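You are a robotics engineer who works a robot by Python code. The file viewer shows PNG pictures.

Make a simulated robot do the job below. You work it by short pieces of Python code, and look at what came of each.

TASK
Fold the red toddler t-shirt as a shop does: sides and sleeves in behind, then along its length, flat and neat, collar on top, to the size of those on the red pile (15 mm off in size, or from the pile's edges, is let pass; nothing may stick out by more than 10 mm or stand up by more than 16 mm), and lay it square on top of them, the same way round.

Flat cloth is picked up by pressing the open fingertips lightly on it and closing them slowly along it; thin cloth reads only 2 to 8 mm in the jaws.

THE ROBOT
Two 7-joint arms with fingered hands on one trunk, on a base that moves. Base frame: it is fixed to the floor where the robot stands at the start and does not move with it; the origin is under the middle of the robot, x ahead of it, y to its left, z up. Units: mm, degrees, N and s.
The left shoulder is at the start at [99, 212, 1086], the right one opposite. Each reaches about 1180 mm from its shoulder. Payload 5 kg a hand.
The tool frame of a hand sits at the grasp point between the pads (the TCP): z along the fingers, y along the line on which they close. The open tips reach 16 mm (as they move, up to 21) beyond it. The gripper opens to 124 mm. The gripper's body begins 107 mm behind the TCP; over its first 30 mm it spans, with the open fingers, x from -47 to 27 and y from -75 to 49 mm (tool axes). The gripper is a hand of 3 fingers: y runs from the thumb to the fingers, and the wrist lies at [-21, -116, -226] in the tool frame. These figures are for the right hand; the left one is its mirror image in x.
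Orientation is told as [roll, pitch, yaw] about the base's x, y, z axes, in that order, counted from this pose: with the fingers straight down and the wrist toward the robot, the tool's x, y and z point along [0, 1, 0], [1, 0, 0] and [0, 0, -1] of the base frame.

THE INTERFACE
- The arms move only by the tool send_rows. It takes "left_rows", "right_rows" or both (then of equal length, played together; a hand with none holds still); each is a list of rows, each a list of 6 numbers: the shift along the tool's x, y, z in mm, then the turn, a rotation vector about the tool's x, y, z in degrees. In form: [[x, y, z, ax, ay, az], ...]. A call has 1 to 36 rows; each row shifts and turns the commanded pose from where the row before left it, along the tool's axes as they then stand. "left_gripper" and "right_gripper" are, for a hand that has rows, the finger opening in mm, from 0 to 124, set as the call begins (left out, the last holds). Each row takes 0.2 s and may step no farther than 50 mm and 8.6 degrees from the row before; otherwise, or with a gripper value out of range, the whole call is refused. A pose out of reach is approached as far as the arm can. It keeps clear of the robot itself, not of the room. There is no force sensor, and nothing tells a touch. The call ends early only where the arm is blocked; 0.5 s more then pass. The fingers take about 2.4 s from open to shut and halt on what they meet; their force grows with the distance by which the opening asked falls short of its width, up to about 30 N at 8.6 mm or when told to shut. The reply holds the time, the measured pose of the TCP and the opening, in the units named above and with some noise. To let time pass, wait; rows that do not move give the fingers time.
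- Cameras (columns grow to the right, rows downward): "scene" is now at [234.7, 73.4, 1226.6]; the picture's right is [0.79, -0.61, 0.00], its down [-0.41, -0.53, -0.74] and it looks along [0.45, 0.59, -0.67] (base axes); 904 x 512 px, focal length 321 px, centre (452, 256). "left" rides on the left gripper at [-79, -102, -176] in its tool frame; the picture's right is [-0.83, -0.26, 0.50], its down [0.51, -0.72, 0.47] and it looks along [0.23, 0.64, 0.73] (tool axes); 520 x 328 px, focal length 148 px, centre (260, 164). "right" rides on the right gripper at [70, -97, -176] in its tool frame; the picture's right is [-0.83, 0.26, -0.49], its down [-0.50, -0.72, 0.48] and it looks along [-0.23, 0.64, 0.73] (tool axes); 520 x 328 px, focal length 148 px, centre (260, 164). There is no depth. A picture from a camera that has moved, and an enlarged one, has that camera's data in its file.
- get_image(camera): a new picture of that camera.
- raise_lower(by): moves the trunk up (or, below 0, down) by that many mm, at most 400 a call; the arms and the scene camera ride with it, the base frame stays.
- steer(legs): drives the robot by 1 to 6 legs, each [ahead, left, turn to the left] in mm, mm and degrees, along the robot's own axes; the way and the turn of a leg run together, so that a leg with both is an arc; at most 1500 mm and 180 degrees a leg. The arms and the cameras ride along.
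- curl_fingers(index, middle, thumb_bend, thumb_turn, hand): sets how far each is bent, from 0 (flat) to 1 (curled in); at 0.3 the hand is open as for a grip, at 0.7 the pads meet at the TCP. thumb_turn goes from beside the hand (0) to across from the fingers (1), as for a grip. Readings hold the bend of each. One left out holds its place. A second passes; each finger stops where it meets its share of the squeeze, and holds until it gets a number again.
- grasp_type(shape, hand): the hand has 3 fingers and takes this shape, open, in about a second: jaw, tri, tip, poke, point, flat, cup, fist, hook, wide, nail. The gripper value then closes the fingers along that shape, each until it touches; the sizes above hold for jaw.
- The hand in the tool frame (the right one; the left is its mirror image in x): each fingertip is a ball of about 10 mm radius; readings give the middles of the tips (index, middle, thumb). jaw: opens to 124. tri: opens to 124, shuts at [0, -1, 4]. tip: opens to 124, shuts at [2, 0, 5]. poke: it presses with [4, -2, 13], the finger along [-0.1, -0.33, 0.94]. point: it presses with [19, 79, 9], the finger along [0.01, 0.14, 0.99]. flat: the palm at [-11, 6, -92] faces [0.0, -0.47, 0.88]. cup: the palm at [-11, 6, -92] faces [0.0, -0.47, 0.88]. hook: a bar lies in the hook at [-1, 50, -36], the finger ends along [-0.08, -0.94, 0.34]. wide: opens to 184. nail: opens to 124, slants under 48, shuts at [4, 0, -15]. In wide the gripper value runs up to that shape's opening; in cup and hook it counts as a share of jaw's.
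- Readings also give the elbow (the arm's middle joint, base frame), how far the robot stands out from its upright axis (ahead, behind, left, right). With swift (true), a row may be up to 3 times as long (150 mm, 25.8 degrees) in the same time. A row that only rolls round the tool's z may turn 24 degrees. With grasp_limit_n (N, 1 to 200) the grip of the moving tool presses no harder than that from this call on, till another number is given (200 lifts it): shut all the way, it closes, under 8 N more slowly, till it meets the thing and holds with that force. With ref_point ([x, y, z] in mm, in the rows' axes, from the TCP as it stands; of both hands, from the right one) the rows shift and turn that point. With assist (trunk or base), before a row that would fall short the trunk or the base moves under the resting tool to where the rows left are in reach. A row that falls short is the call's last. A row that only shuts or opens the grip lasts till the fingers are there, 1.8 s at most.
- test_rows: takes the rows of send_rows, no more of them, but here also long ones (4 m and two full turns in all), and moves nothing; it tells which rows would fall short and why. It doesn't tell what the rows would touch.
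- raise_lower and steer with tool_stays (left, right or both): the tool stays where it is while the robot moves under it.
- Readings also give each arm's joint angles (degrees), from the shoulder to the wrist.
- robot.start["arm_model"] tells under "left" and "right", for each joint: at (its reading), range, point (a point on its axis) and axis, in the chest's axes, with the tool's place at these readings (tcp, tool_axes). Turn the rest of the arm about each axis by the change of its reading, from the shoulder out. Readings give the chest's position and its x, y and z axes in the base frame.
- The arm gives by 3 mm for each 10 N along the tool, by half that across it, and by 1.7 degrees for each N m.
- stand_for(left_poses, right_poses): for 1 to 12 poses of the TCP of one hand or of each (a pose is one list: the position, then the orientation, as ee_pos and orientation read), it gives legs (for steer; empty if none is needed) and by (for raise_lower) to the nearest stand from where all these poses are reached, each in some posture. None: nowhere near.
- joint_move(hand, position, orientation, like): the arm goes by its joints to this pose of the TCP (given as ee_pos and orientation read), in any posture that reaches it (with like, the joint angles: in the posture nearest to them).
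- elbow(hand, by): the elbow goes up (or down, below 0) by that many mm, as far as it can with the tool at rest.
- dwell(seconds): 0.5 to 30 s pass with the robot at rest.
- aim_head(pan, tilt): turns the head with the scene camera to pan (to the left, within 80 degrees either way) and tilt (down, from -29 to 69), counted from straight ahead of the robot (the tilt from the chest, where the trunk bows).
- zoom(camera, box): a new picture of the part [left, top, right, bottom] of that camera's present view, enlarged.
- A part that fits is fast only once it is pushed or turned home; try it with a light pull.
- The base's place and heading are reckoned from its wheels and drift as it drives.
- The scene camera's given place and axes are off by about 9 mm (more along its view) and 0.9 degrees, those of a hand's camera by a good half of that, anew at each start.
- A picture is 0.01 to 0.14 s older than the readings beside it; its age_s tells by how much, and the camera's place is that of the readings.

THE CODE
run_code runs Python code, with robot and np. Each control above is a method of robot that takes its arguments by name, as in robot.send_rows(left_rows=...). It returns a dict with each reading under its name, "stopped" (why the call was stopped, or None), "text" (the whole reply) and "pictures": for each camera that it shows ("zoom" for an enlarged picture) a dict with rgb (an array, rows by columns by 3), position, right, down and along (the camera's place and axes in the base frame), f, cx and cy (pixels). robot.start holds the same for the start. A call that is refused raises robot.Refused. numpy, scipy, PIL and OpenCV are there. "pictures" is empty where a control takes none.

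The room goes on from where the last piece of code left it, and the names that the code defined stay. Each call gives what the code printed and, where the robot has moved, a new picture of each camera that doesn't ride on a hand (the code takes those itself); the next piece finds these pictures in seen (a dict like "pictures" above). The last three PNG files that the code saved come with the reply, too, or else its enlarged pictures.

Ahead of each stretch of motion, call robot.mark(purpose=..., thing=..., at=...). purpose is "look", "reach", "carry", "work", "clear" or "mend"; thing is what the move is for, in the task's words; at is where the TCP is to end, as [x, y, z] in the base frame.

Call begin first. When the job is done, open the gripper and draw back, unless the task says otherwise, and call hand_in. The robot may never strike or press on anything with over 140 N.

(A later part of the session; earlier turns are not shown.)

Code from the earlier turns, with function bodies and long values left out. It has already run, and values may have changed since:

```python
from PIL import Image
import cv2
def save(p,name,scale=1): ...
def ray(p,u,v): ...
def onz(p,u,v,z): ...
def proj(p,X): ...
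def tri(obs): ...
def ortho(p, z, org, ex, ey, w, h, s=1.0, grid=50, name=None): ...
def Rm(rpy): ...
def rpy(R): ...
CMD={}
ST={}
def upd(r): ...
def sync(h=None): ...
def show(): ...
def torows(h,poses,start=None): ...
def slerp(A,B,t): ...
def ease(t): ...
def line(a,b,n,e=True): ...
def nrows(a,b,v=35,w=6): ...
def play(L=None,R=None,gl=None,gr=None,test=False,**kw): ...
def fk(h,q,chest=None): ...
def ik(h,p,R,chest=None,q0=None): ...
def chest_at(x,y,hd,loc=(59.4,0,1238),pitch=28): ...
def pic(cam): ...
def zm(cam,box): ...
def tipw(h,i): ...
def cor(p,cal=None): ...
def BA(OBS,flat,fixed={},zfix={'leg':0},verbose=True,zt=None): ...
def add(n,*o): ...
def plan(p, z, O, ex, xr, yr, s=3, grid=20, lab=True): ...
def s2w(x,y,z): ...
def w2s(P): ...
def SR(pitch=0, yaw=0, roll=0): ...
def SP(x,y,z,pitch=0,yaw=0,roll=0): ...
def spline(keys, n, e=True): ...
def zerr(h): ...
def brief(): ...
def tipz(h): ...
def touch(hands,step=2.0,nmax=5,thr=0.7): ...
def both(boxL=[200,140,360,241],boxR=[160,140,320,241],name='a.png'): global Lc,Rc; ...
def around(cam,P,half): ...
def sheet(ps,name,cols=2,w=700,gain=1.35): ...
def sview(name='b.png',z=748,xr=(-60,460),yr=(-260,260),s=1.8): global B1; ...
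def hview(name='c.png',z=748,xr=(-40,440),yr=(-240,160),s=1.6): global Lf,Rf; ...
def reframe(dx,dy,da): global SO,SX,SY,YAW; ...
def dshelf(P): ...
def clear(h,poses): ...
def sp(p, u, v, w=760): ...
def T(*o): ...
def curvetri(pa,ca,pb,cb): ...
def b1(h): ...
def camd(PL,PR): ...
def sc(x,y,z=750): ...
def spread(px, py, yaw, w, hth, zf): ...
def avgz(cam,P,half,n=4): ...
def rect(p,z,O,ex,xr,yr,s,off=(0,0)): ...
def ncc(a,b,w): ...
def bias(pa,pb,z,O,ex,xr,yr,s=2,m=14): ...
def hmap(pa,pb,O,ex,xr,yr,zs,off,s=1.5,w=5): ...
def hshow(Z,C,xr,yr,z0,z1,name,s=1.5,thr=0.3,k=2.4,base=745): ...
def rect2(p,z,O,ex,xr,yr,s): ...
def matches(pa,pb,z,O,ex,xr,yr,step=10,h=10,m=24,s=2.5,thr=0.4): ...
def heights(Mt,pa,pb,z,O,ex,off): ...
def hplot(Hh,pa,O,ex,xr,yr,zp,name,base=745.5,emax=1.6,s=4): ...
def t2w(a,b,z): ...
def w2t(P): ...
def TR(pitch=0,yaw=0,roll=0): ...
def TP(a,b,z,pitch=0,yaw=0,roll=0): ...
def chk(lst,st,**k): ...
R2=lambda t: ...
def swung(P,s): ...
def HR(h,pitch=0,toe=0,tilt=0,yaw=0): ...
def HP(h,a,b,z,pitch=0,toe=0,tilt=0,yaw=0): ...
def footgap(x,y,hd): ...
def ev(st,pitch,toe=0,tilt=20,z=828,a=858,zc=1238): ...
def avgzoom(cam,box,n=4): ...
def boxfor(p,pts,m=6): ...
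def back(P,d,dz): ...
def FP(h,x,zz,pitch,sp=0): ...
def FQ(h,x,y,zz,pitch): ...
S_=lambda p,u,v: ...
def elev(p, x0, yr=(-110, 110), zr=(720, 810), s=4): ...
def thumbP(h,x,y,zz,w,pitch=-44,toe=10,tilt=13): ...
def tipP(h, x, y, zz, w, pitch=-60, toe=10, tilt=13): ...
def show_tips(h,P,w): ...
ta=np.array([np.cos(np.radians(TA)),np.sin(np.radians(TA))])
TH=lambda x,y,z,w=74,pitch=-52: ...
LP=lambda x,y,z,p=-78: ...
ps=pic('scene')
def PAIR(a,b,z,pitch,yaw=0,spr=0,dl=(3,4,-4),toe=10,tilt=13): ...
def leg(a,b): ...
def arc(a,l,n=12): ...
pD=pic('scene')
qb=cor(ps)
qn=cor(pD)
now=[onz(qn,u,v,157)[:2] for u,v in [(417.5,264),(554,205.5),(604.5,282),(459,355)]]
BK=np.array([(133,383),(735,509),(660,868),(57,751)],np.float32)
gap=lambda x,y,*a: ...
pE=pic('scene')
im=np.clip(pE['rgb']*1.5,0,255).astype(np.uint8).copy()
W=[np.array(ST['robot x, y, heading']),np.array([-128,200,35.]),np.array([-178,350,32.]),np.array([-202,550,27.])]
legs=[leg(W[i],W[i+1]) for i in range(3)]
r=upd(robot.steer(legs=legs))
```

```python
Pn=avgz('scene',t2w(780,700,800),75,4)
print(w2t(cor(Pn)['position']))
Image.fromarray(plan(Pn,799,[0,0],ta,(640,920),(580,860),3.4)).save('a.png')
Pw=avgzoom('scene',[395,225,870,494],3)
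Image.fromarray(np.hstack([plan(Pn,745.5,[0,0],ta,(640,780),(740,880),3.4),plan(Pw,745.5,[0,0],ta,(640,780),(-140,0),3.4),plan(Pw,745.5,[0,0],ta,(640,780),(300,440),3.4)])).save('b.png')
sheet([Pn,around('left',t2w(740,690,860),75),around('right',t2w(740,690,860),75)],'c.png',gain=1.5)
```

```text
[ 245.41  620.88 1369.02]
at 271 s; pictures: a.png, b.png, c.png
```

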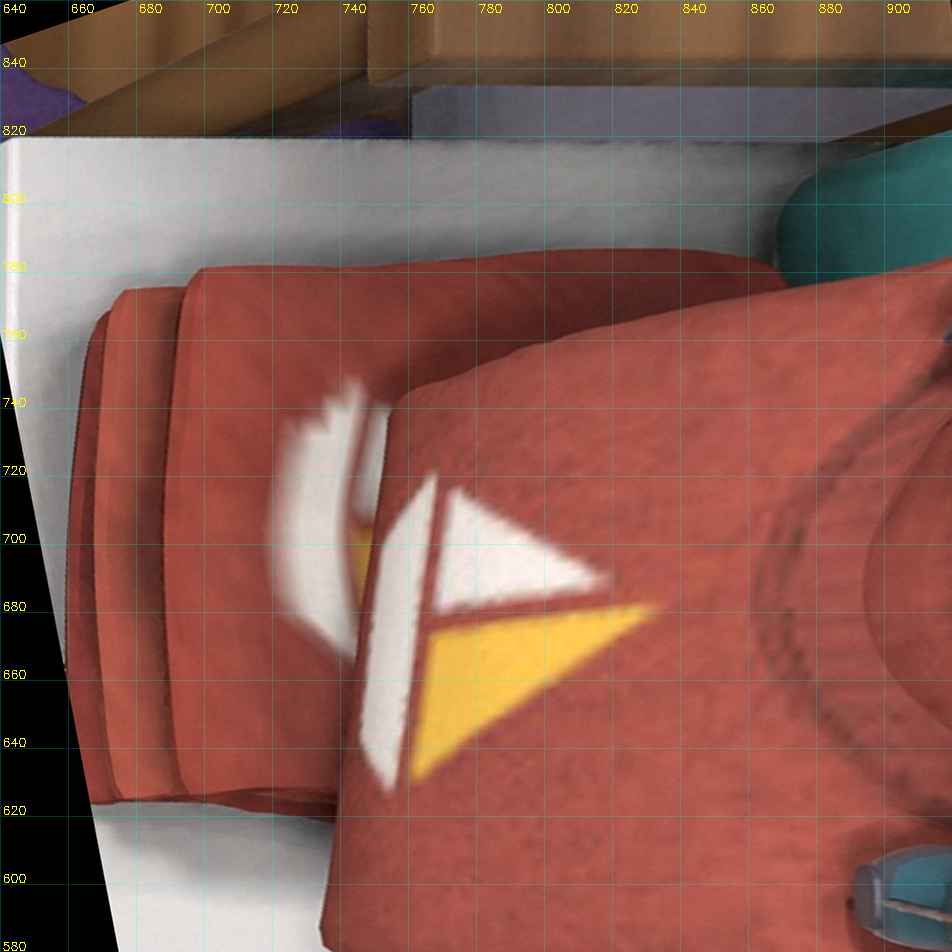

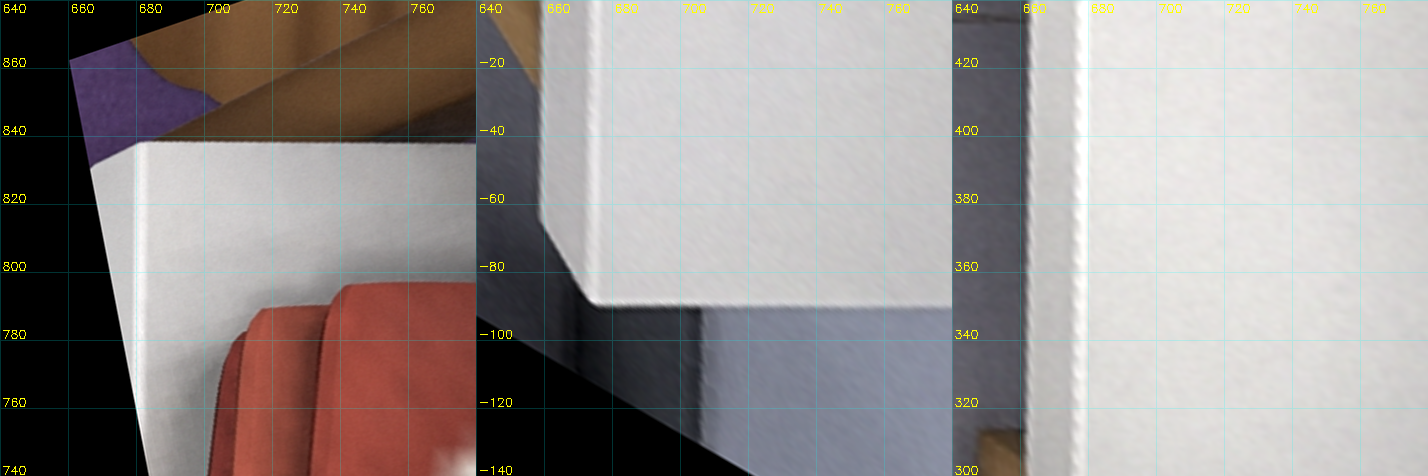

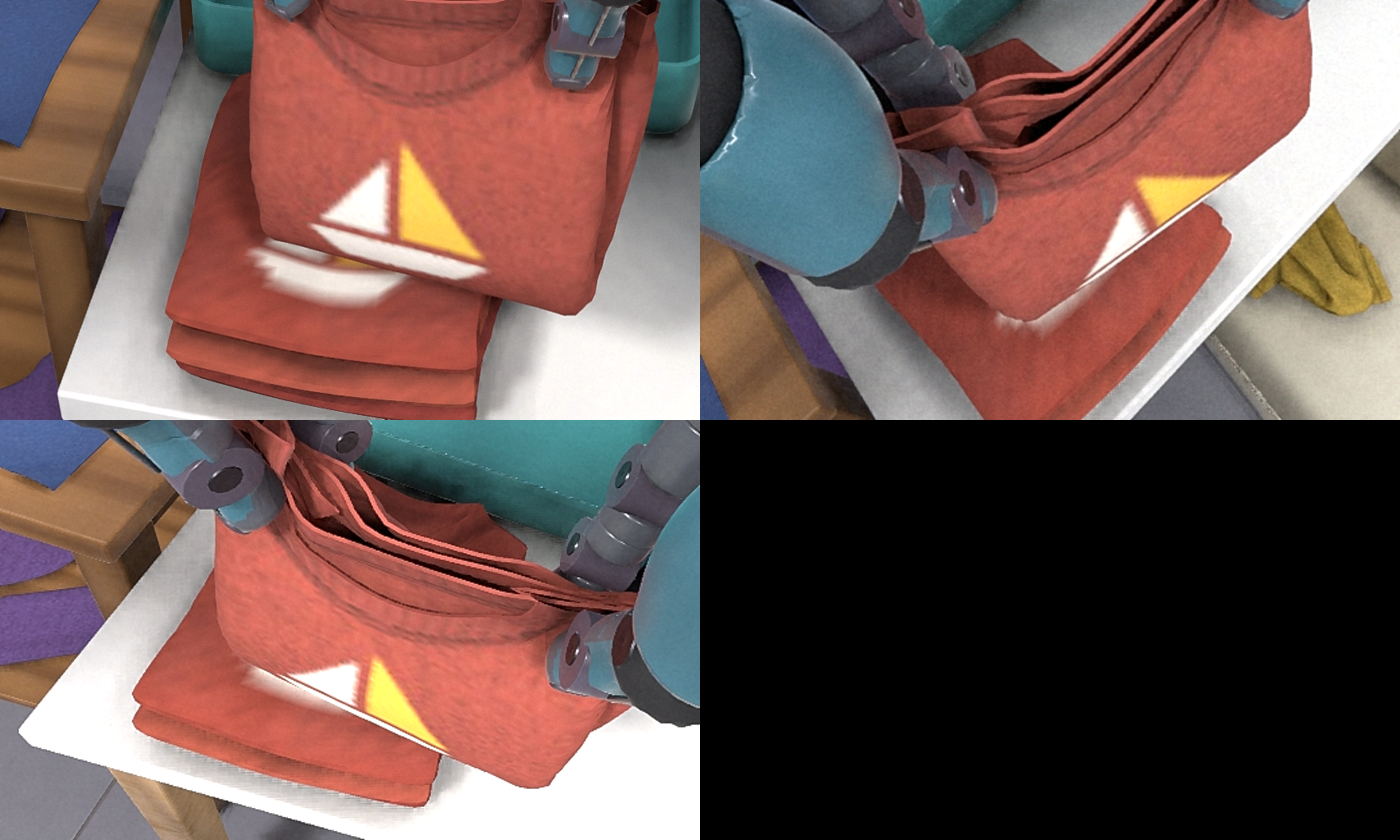

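```python
BC=706
k1=PAIR(690,700,990,-2,-2,3);k2=PAIR(675,BC,970,0,0,3)
Ls=spline([CMD['left'],k1[0],k2[0]],8);Rs=spline([CMD['right'],k1[1],k2[1]],8)
print(np.round([np.linalg.norm(l[0]-r[0]) for l,r in zip(Ls,Rs)],1),camd(Ls,Rs).min())
lay=[PAIR(a,BC,z,p,0,3) for a,z,p in [(690,955,5),(730,948,16),(775,928,28),(812,895,36),(836,860,40),(846,834,40)]]
L2=spline([k2[0]]+[k[0] for k in lay],16);R2_=spline([k2[1]]+[k[1] for k in lay],16)
t=play(Ls+L2,Rs+R2_,test=True)
play(Ls,Rs)
Pn=avgz('scene',t2w(720,700,830),80,3)
sheet([Pn,around('left',t2w(690,700,830),70),around('right',t2w(690,700,830),70)],'c.png',gain=1.5)
Image.fromarray(plan(Pn,799,[0,0],ta,(640,920),(580,860),3.4)).save('a.png')
```

```text
[113.4 113.  112.9 113.2 114.2 114.7 115.  115.1] 83.0
every row is in reach
left fingertips at the last pose, as now bent (base frame): [[513.0, 1013.0, 827.0], [504.0, 1034.0, 821.0], [493.0, 1018.0, 839.0]]
right fingertips at the last pose, as now bent (base frame): [[545.0, 925.0, 829.0], [555.0, 903.0, 821.0], [536.0, 906.0, 841.0]]
at 273 s; pictures: scene, c.png, a.png
```

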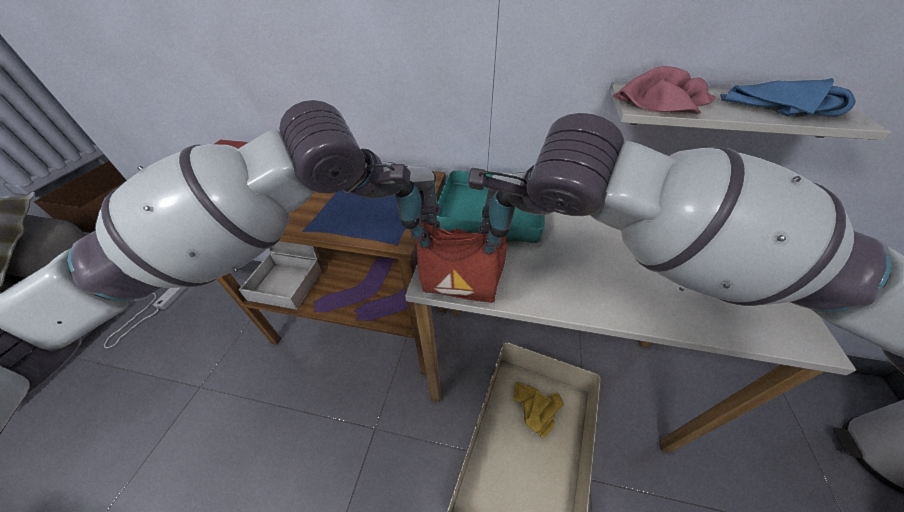

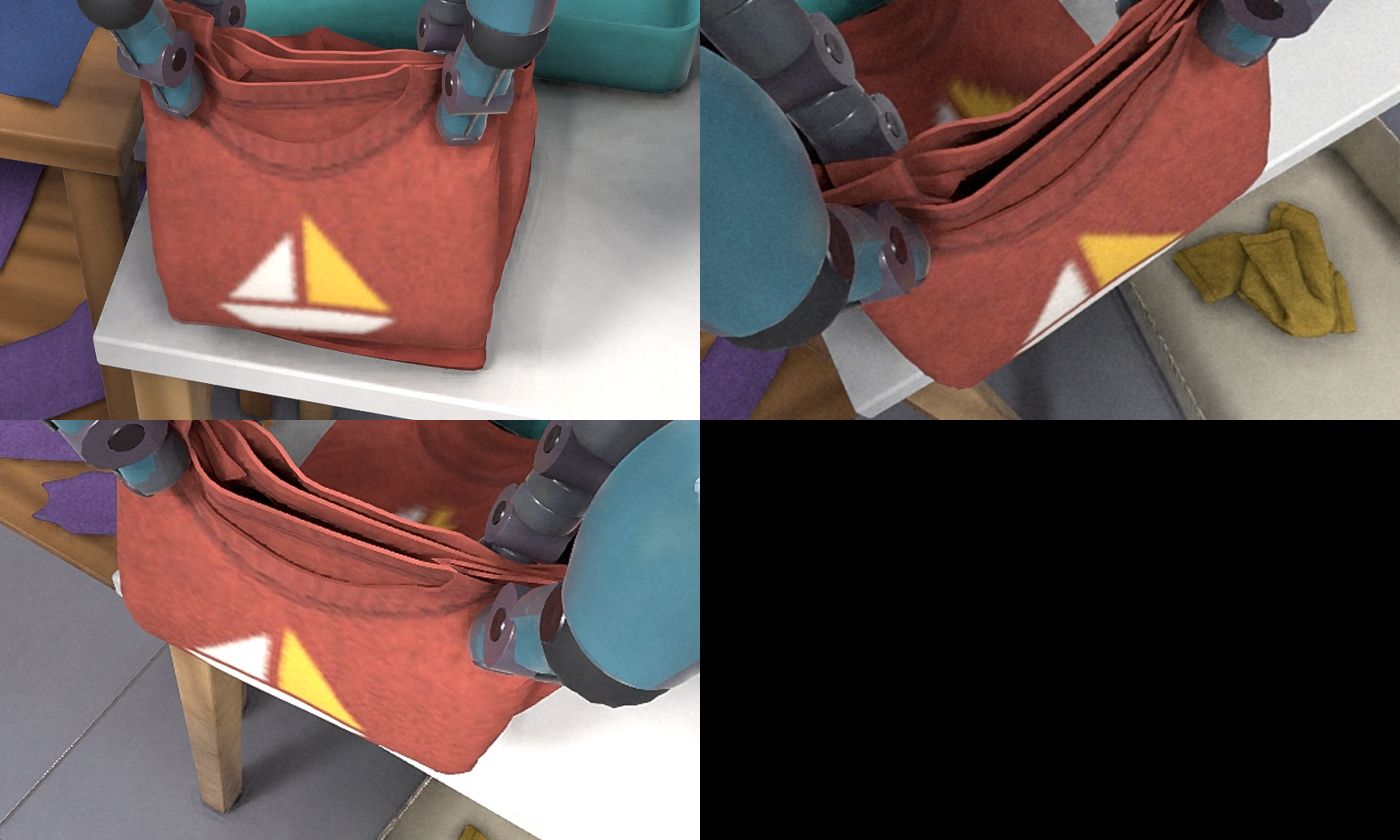

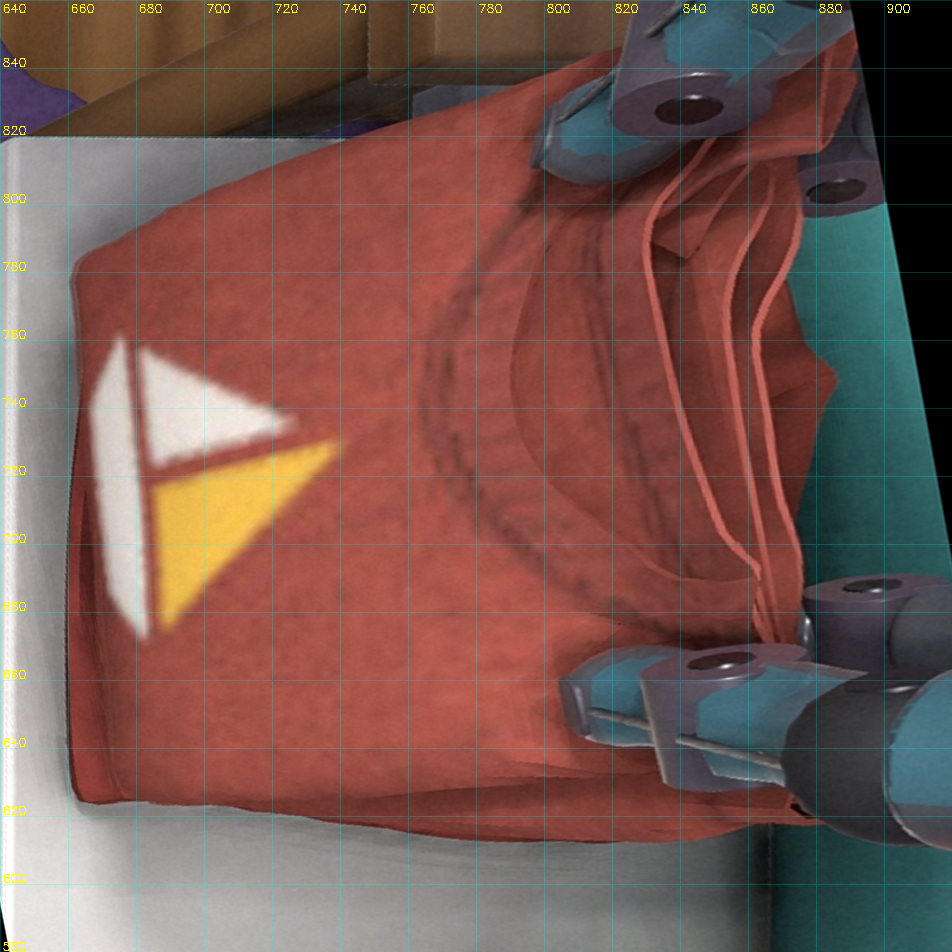

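```python
def tipsW(h): 
    R=Rm(ST[h+'_orientation']);return [np.array(ST[h+'_ee_pos'])+R@np.array(t) for t in ST[h+'_fingertips']]
def marked(p,pts,r=10):
    q=dict(p);im=np.clip(p['rgb']*1.4,0,255).astype(np.uint8).copy();c=cor(p)
    for P in pts:
        u,v=proj(c,P);d=(P-np.array(c['position']))@np.array(c['along']);cv2.circle(im,(int(round(u)),int(round(v))),int(r*c['f']/d),(0,255,0),1)
    q['rgb']=im;return q
tl,tr=tipsW('left'),tipsW('right')
ps_=[marked(avgz('scene',tl[2],22,2),tl),marked(avgz('scene',tr[2],22,2),tr),marked(avgz('right',tl[2],30,2),tl),marked(avgz('right',tr[2],30,2),tr)]
sheet(ps_,'c.png',gain=1.1)
print(w2t(tl[2]),w2t(tr[2]))
```

```text
[659.01 766.43 960.84] [658.94 649.4  965.27]
at 273 s; pictures: c.png
```

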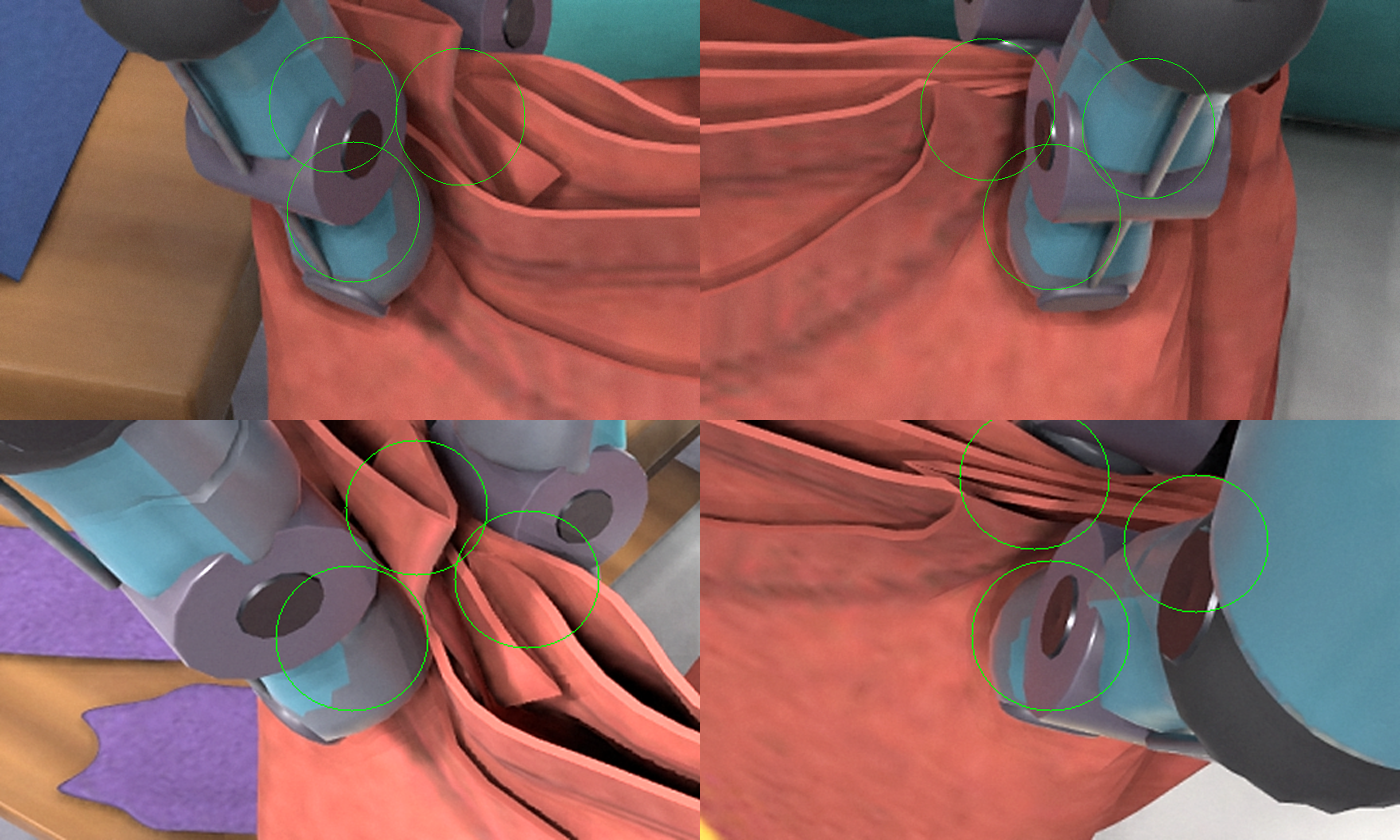

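```python
BC=710;DL=(2,3,-1)
lay=[PAIR(a,BC,z,p,0,3,DL) for a,z,p in [(684,957,4),(730,949,16),(775,928,28),(811,894,36),(831,860,40)]]
Ls=spline([CMD['left']]+[k[0] for k in lay],15);Rs=spline([CMD['right']]+[k[1] for k in lay],15)
play(Ls,Rs)
for h in CMD: print(h,w2t(CMD[h][0]),w2t(ST[h+'_ee_pos']),ST[h+'_fingertips'])
Pn=avgz('scene',t2w(770,700,820),70,3)
sheet([Pn,around('left',t2w(770,700,820),90),around('right',t2w(770,700,820),90)],'c.png',gain=1.5)
Image.fromarray(plan(Pn,810,[0,0],ta,(640,920),(580,860),3.4)).save('a.png')
```

```text
left [833.  768.5 859. ] [831.7 767.3 859.2] [[-8.6, 2.8, 4.7], [14.3, 3.5, 4.7], [0.2, -18.3, 5.6]]
right [831.  654.5 860. ] [830.24 654.2  860.  ] [[9.3, 4.8, 6.4], [-15.8, 7.4, 6.8], [-0.3, -15.4, 5.3]]
at 277 s; pictures: scene, c.png, a.png
```

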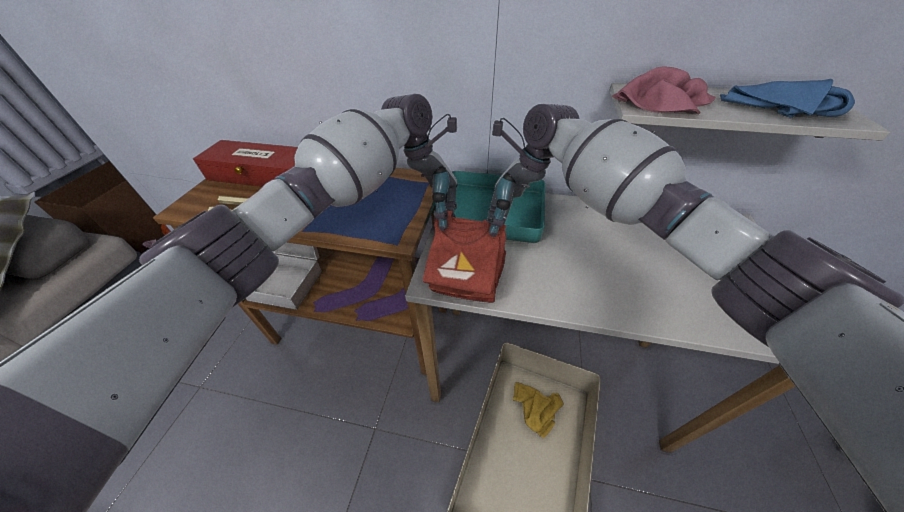

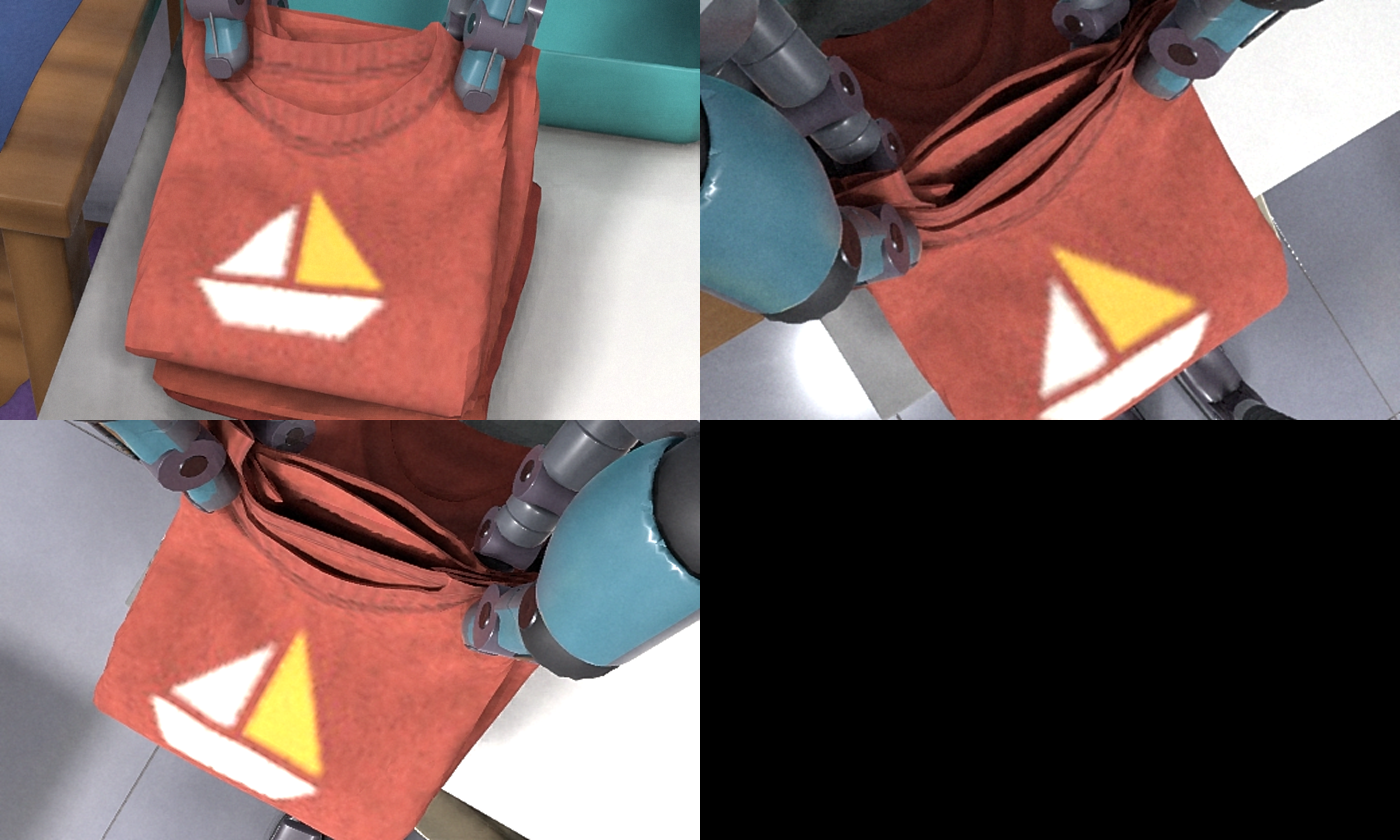

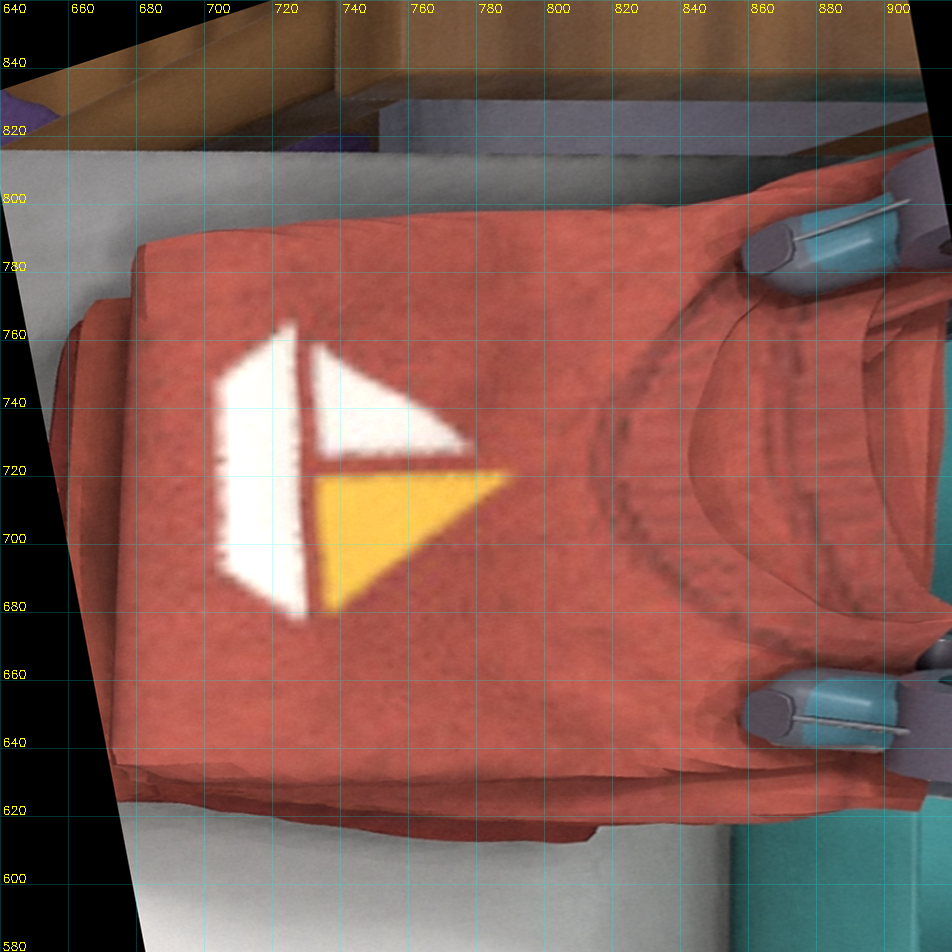

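```python
lay=[PAIR(841,707,852,40,1.5,3,DL),PAIR(852,706,837,40,2,3,DL)]
Ls=spline([CMD['left']]+[k[0] for k in lay],6);Rs=spline([CMD['right']]+[k[1] for k in lay],6)
play(Ls,Rs)
for h in CMD: print(h,w2t(CMD[h][0]),w2t(ST[h+'_ee_pos']),ST[h+'_fingertips'])
Pn=avgz('scene',t2w(770,700,810),80,3)
Pl=avgz('left',t2w(790,700,820),110,2);Pr=avgz('right',t2w(790,700,820),110,2)
sheet([Pn,Pl,Pr],'c.png',gain=1.5)
Image.fromarray(plan(Pn,810,[0,0],ta,(640,920),(580,860),3.4)).save('a.png')
Image.fromarray(np.hstack([plan(c,812,[0,0],ta,(660,920),(590,820),2.6) for c in (Pl,Pr)])).save('b.png')
print(w2t(Pl['position']),w2t(Pr['position']))
```

```text
left [852.06 764.47 836.  ] [850.66 764.15 835.9 ] [[-8.6, 2.8, 4.7], [14.3, 3.5, 4.7], [1.1, -17.7, 4.8]]
right [853.94 650.53 837.  ] [853.77 651.19 837.4 ] [[9.3, 4.8, 6.4], [-15.8, 7.4, 6.8], [-0.3, -15.4, 5.3]]
[ 893.98  743.15 1048.1 ] [ 891.63  666.07 1045.3 ]
at 280 s; pictures: scene, c.png, a.png, b.png
```

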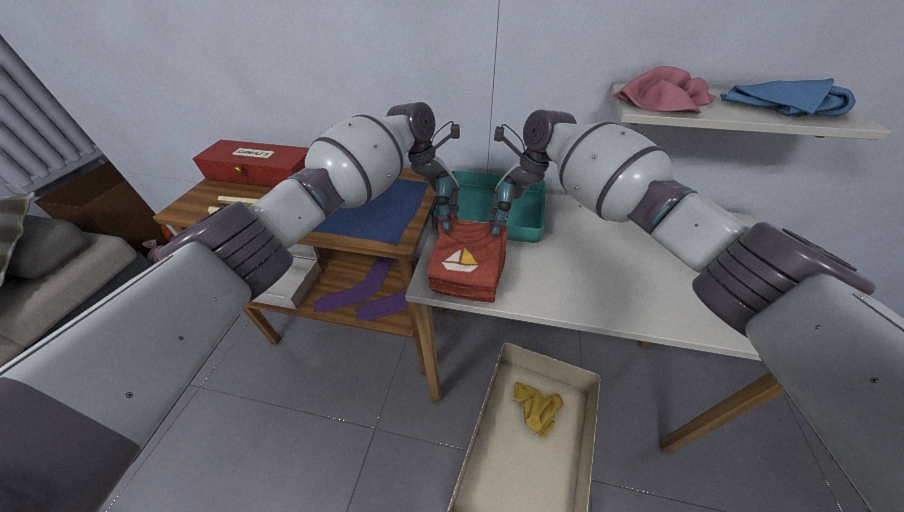

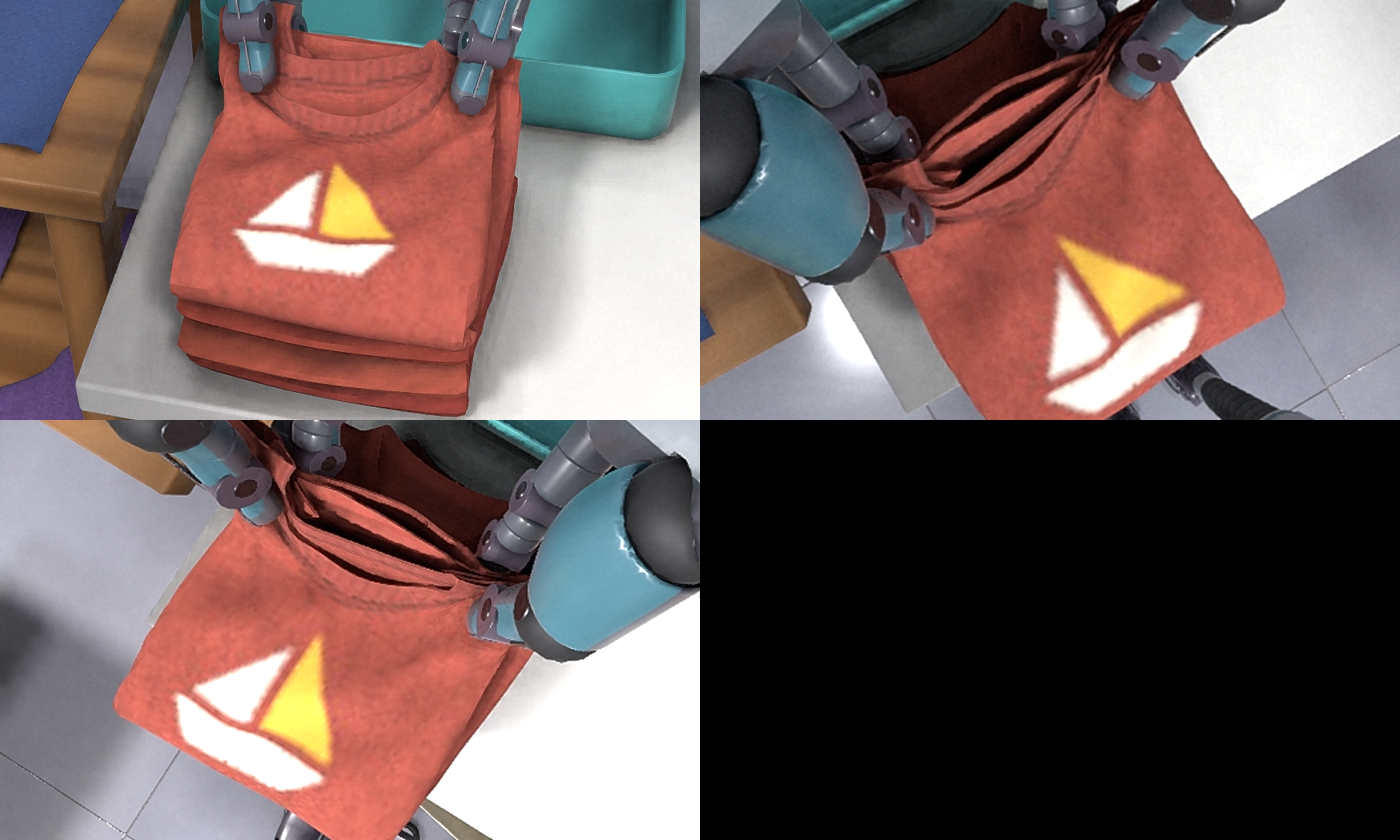

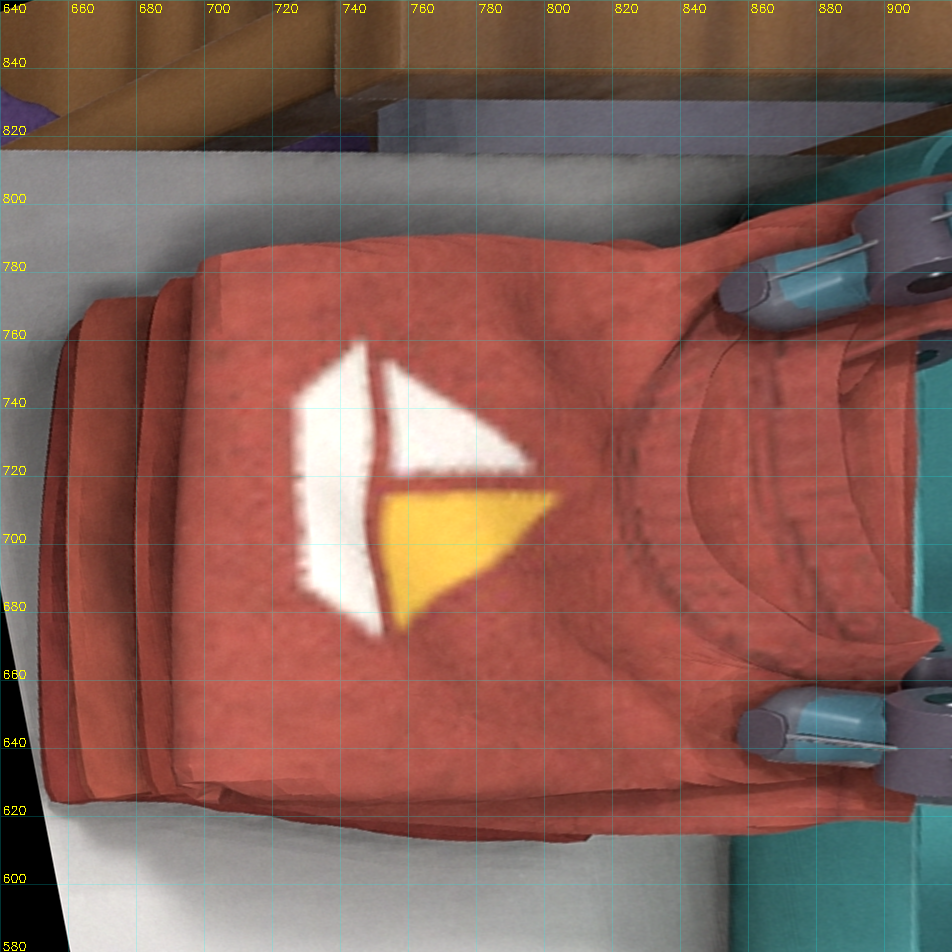

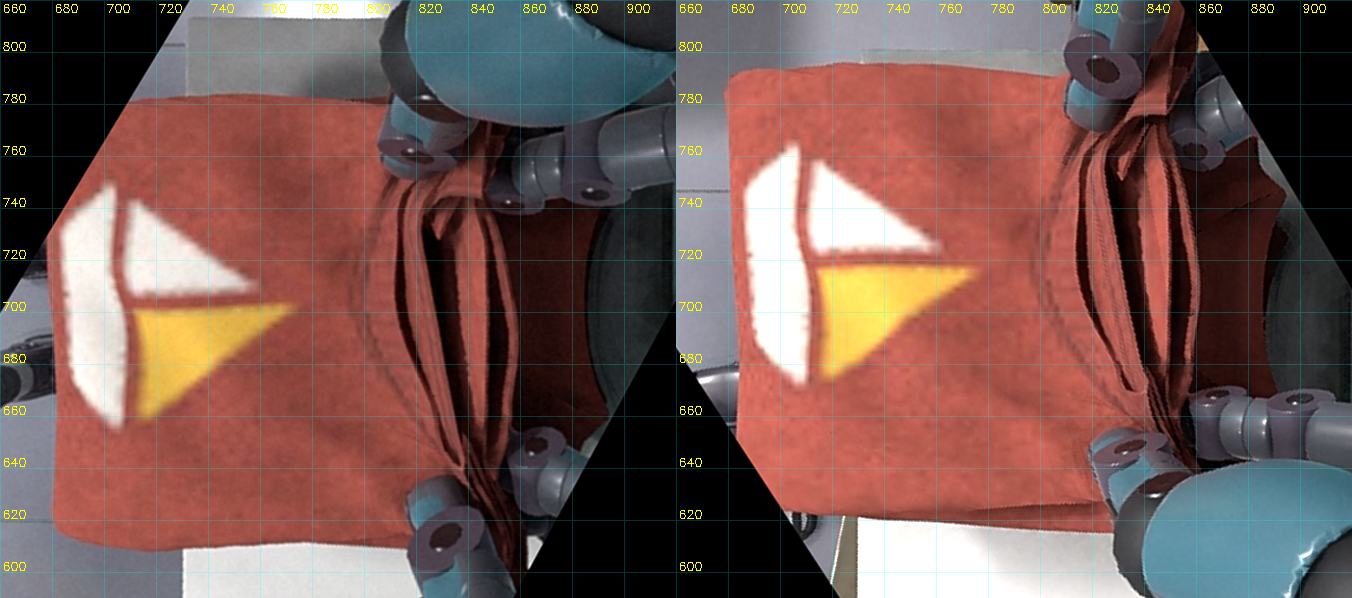

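```python
keys=[(852.5,838),(854,839.5),(860,840),(870,840),(881,840),(892,841),(901,845),(907,855),(909,870)]
Ls=[PAIR(a,706,z,40,2,3,DL)[0] for a,z in keys];Rs=[PAIR(a,706,z,40,2,3,DL)[1] for a,z in keys]
t=play(Ls,Rs,test=True)
if 'every row' in t['text']:
    robot.mark(purpose='clear',thing='folded red toddler t-shirt',at=[float(v) for v in Ls[-1][0]])
    play(Ls,Rs,gl=22,gr=22)
    for h in CMD: print(h,w2t(CMD[h][0]),w2t(ST[h+'_ee_pos']),ST[h+'_fingertips'])
    Pn=avgz('scene',t2w(780,700,815),72,4)
    Pl=avgz('left',t2w(800,700,820),100,3);Pr=avgz('right',t2w(800,700,820),100,3)
    sheet([Pn,Pl,Pr],'c.png',gain=1.5)
    Image.fromarray(plan(Pn,820,[0,0],ta,(660,940),(580,840),3.6)).save('a.png')
    Image.fromarray(np.hstack([plan(c,820,[0,0],ta,(670,930),(590,820),2.6) for c in (Pl,Pr)])).save('b.png')
```

```text
every row is in reach
left fingertips at the last pose, as now bent (base frame): [[569.0, 1034.0, 867.0], [559.0, 1055.0, 860.0], [549.0, 1039.0, 877.0]]
right fingertips at the last pose, as now bent (base frame): [[605.0, 949.0, 865.0], [616.0, 927.0, 857.0], [596.0, 930.0, 876.0]]
left [909.06 764.47 869.  ] [908.06 763.94 869.  ] [[-7.6, 21.1, 4.9], [15.1, 21.4, 4.9], [0.5, -21.4, 3.3]]
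right [910.94 650.53 870.  ] [910.15 650.85 870.1 ] [[8.8, 21.2, 5.2], [-16.0, 20.2, 4.3], [1.0, -21.1, 3.5]]
at 285 s; pictures: scene, c.png, a.png, b.png
```

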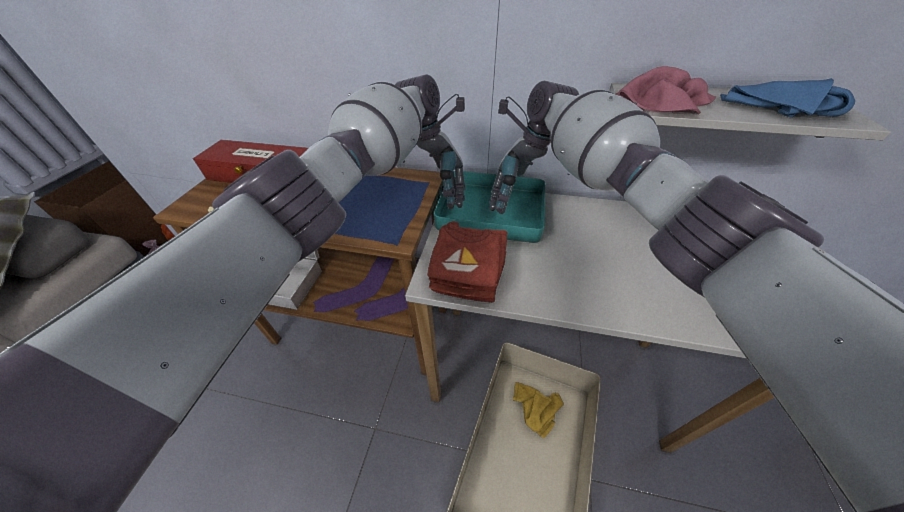

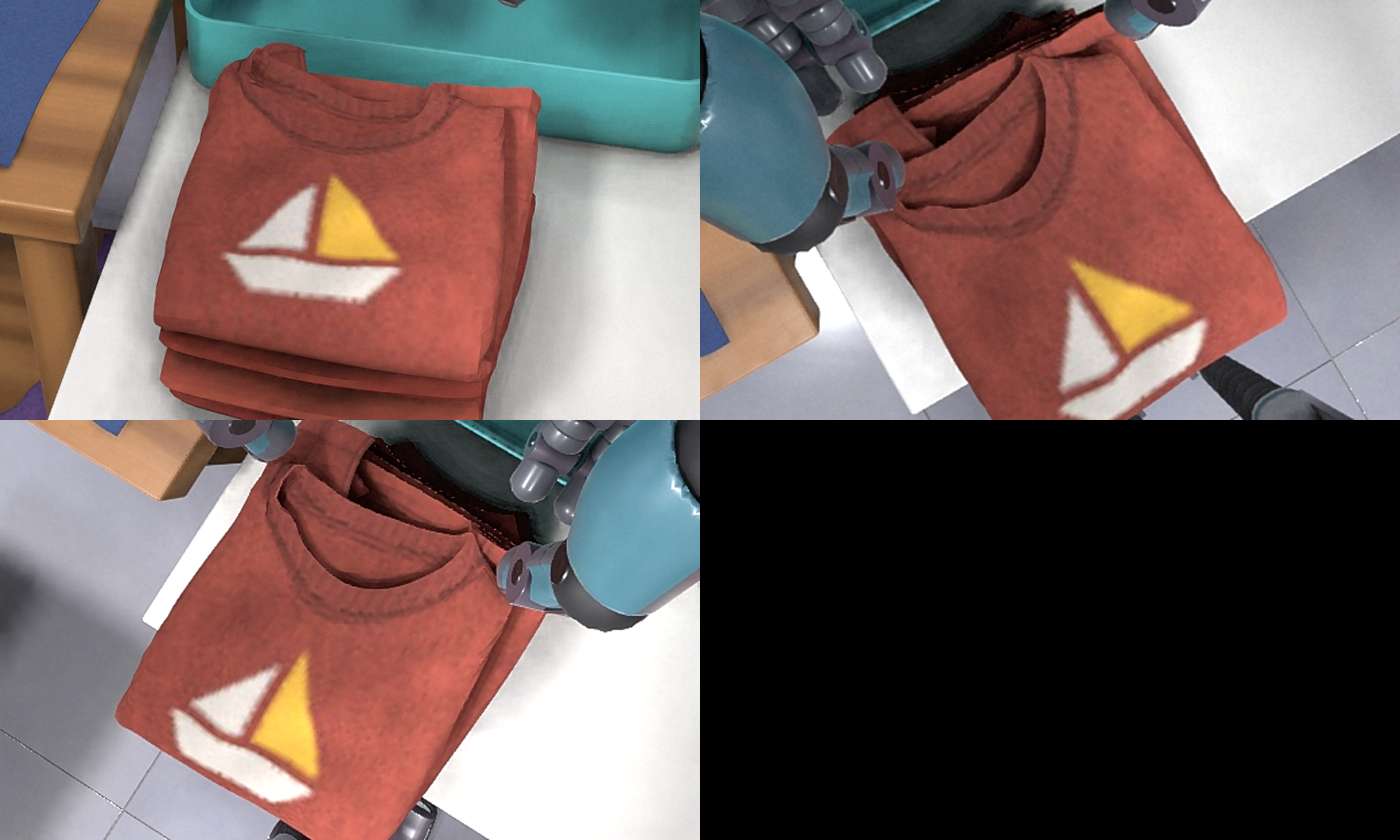

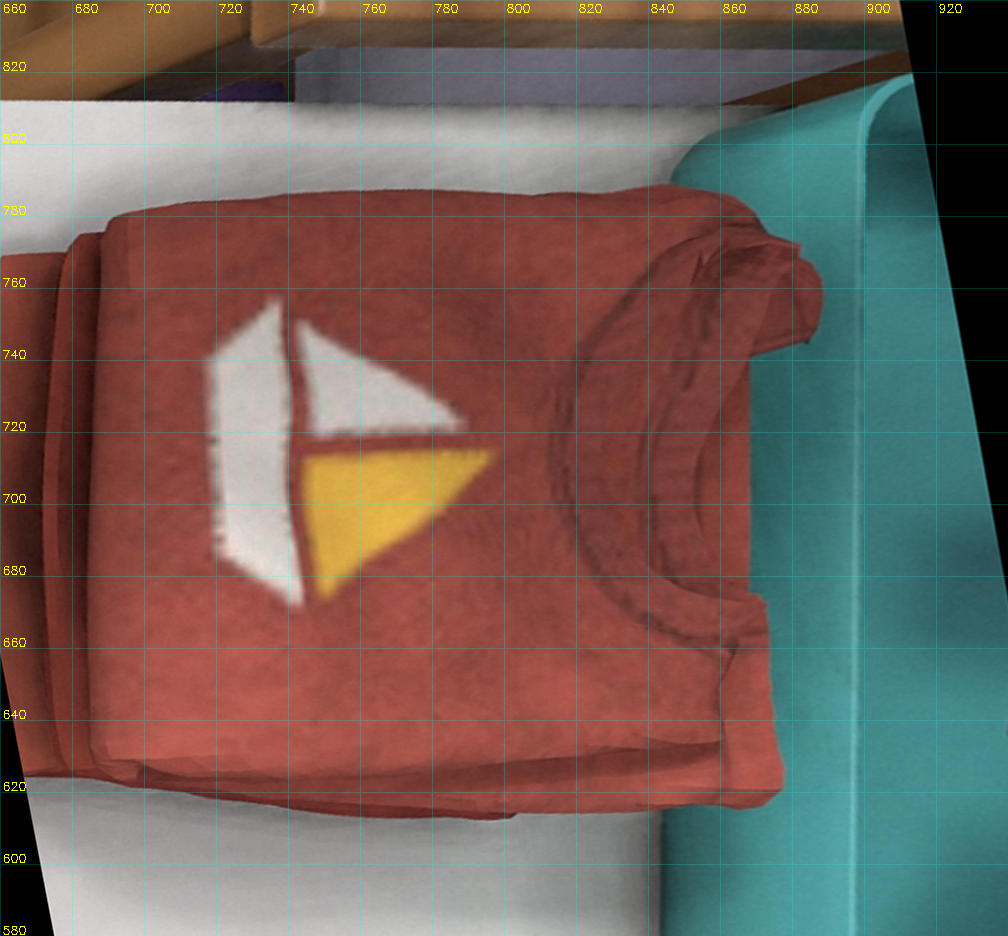

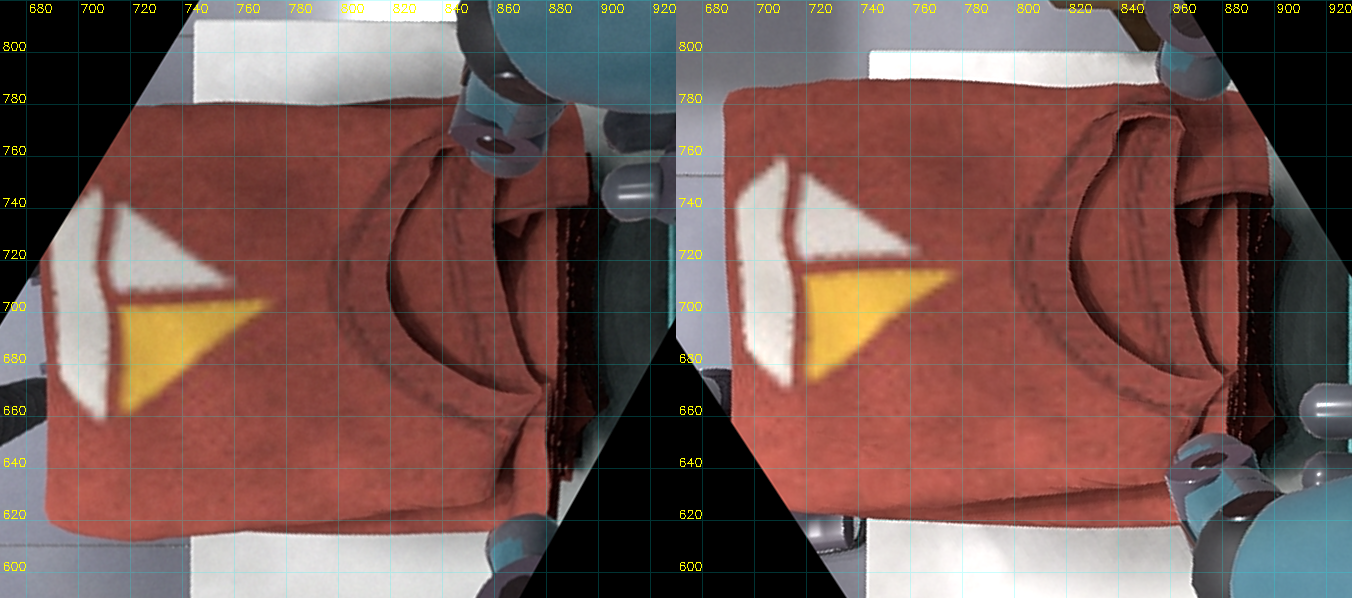

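```python
O0=np.zeros(2)
def hmap(Pn,Ph,zp=828,off=(0,0),name='a.png',emax=2.0,thr=0.5,ar=(705,885),br=(625,785)):
    Mt=matches(Pn,Ph,zp,O0,ta,ar,br,step=10,h=9,m=34,thr=thr)
    Hh=heights(Mt,Pn,Ph,zp,O0,ta,off)
    hplot(Hh,Pn,O0,ta,(680,910),(600,805),zp,name,base=800,emax=emax,s=4.5)
    return Mt,Hh
Mt,Hh=hmap(Pn,Pr);print(len(Hh),np.median(Hh[:,3]))
# check of the right camera against the table's edge and the pile below
cz=[avgz('scene',t2w(865,765,825),26,3),avgz('right',t2w(875,760,822),36,3),avgz('scene',t2w(865,645,820),26,3),avgz('left',t2w(875,645,820),36,3)]
sheet(cz,'c.png',gain=1.8)
```

```text
219 1.240705048208133
at 285 s; pictures: a.png, c.png
```

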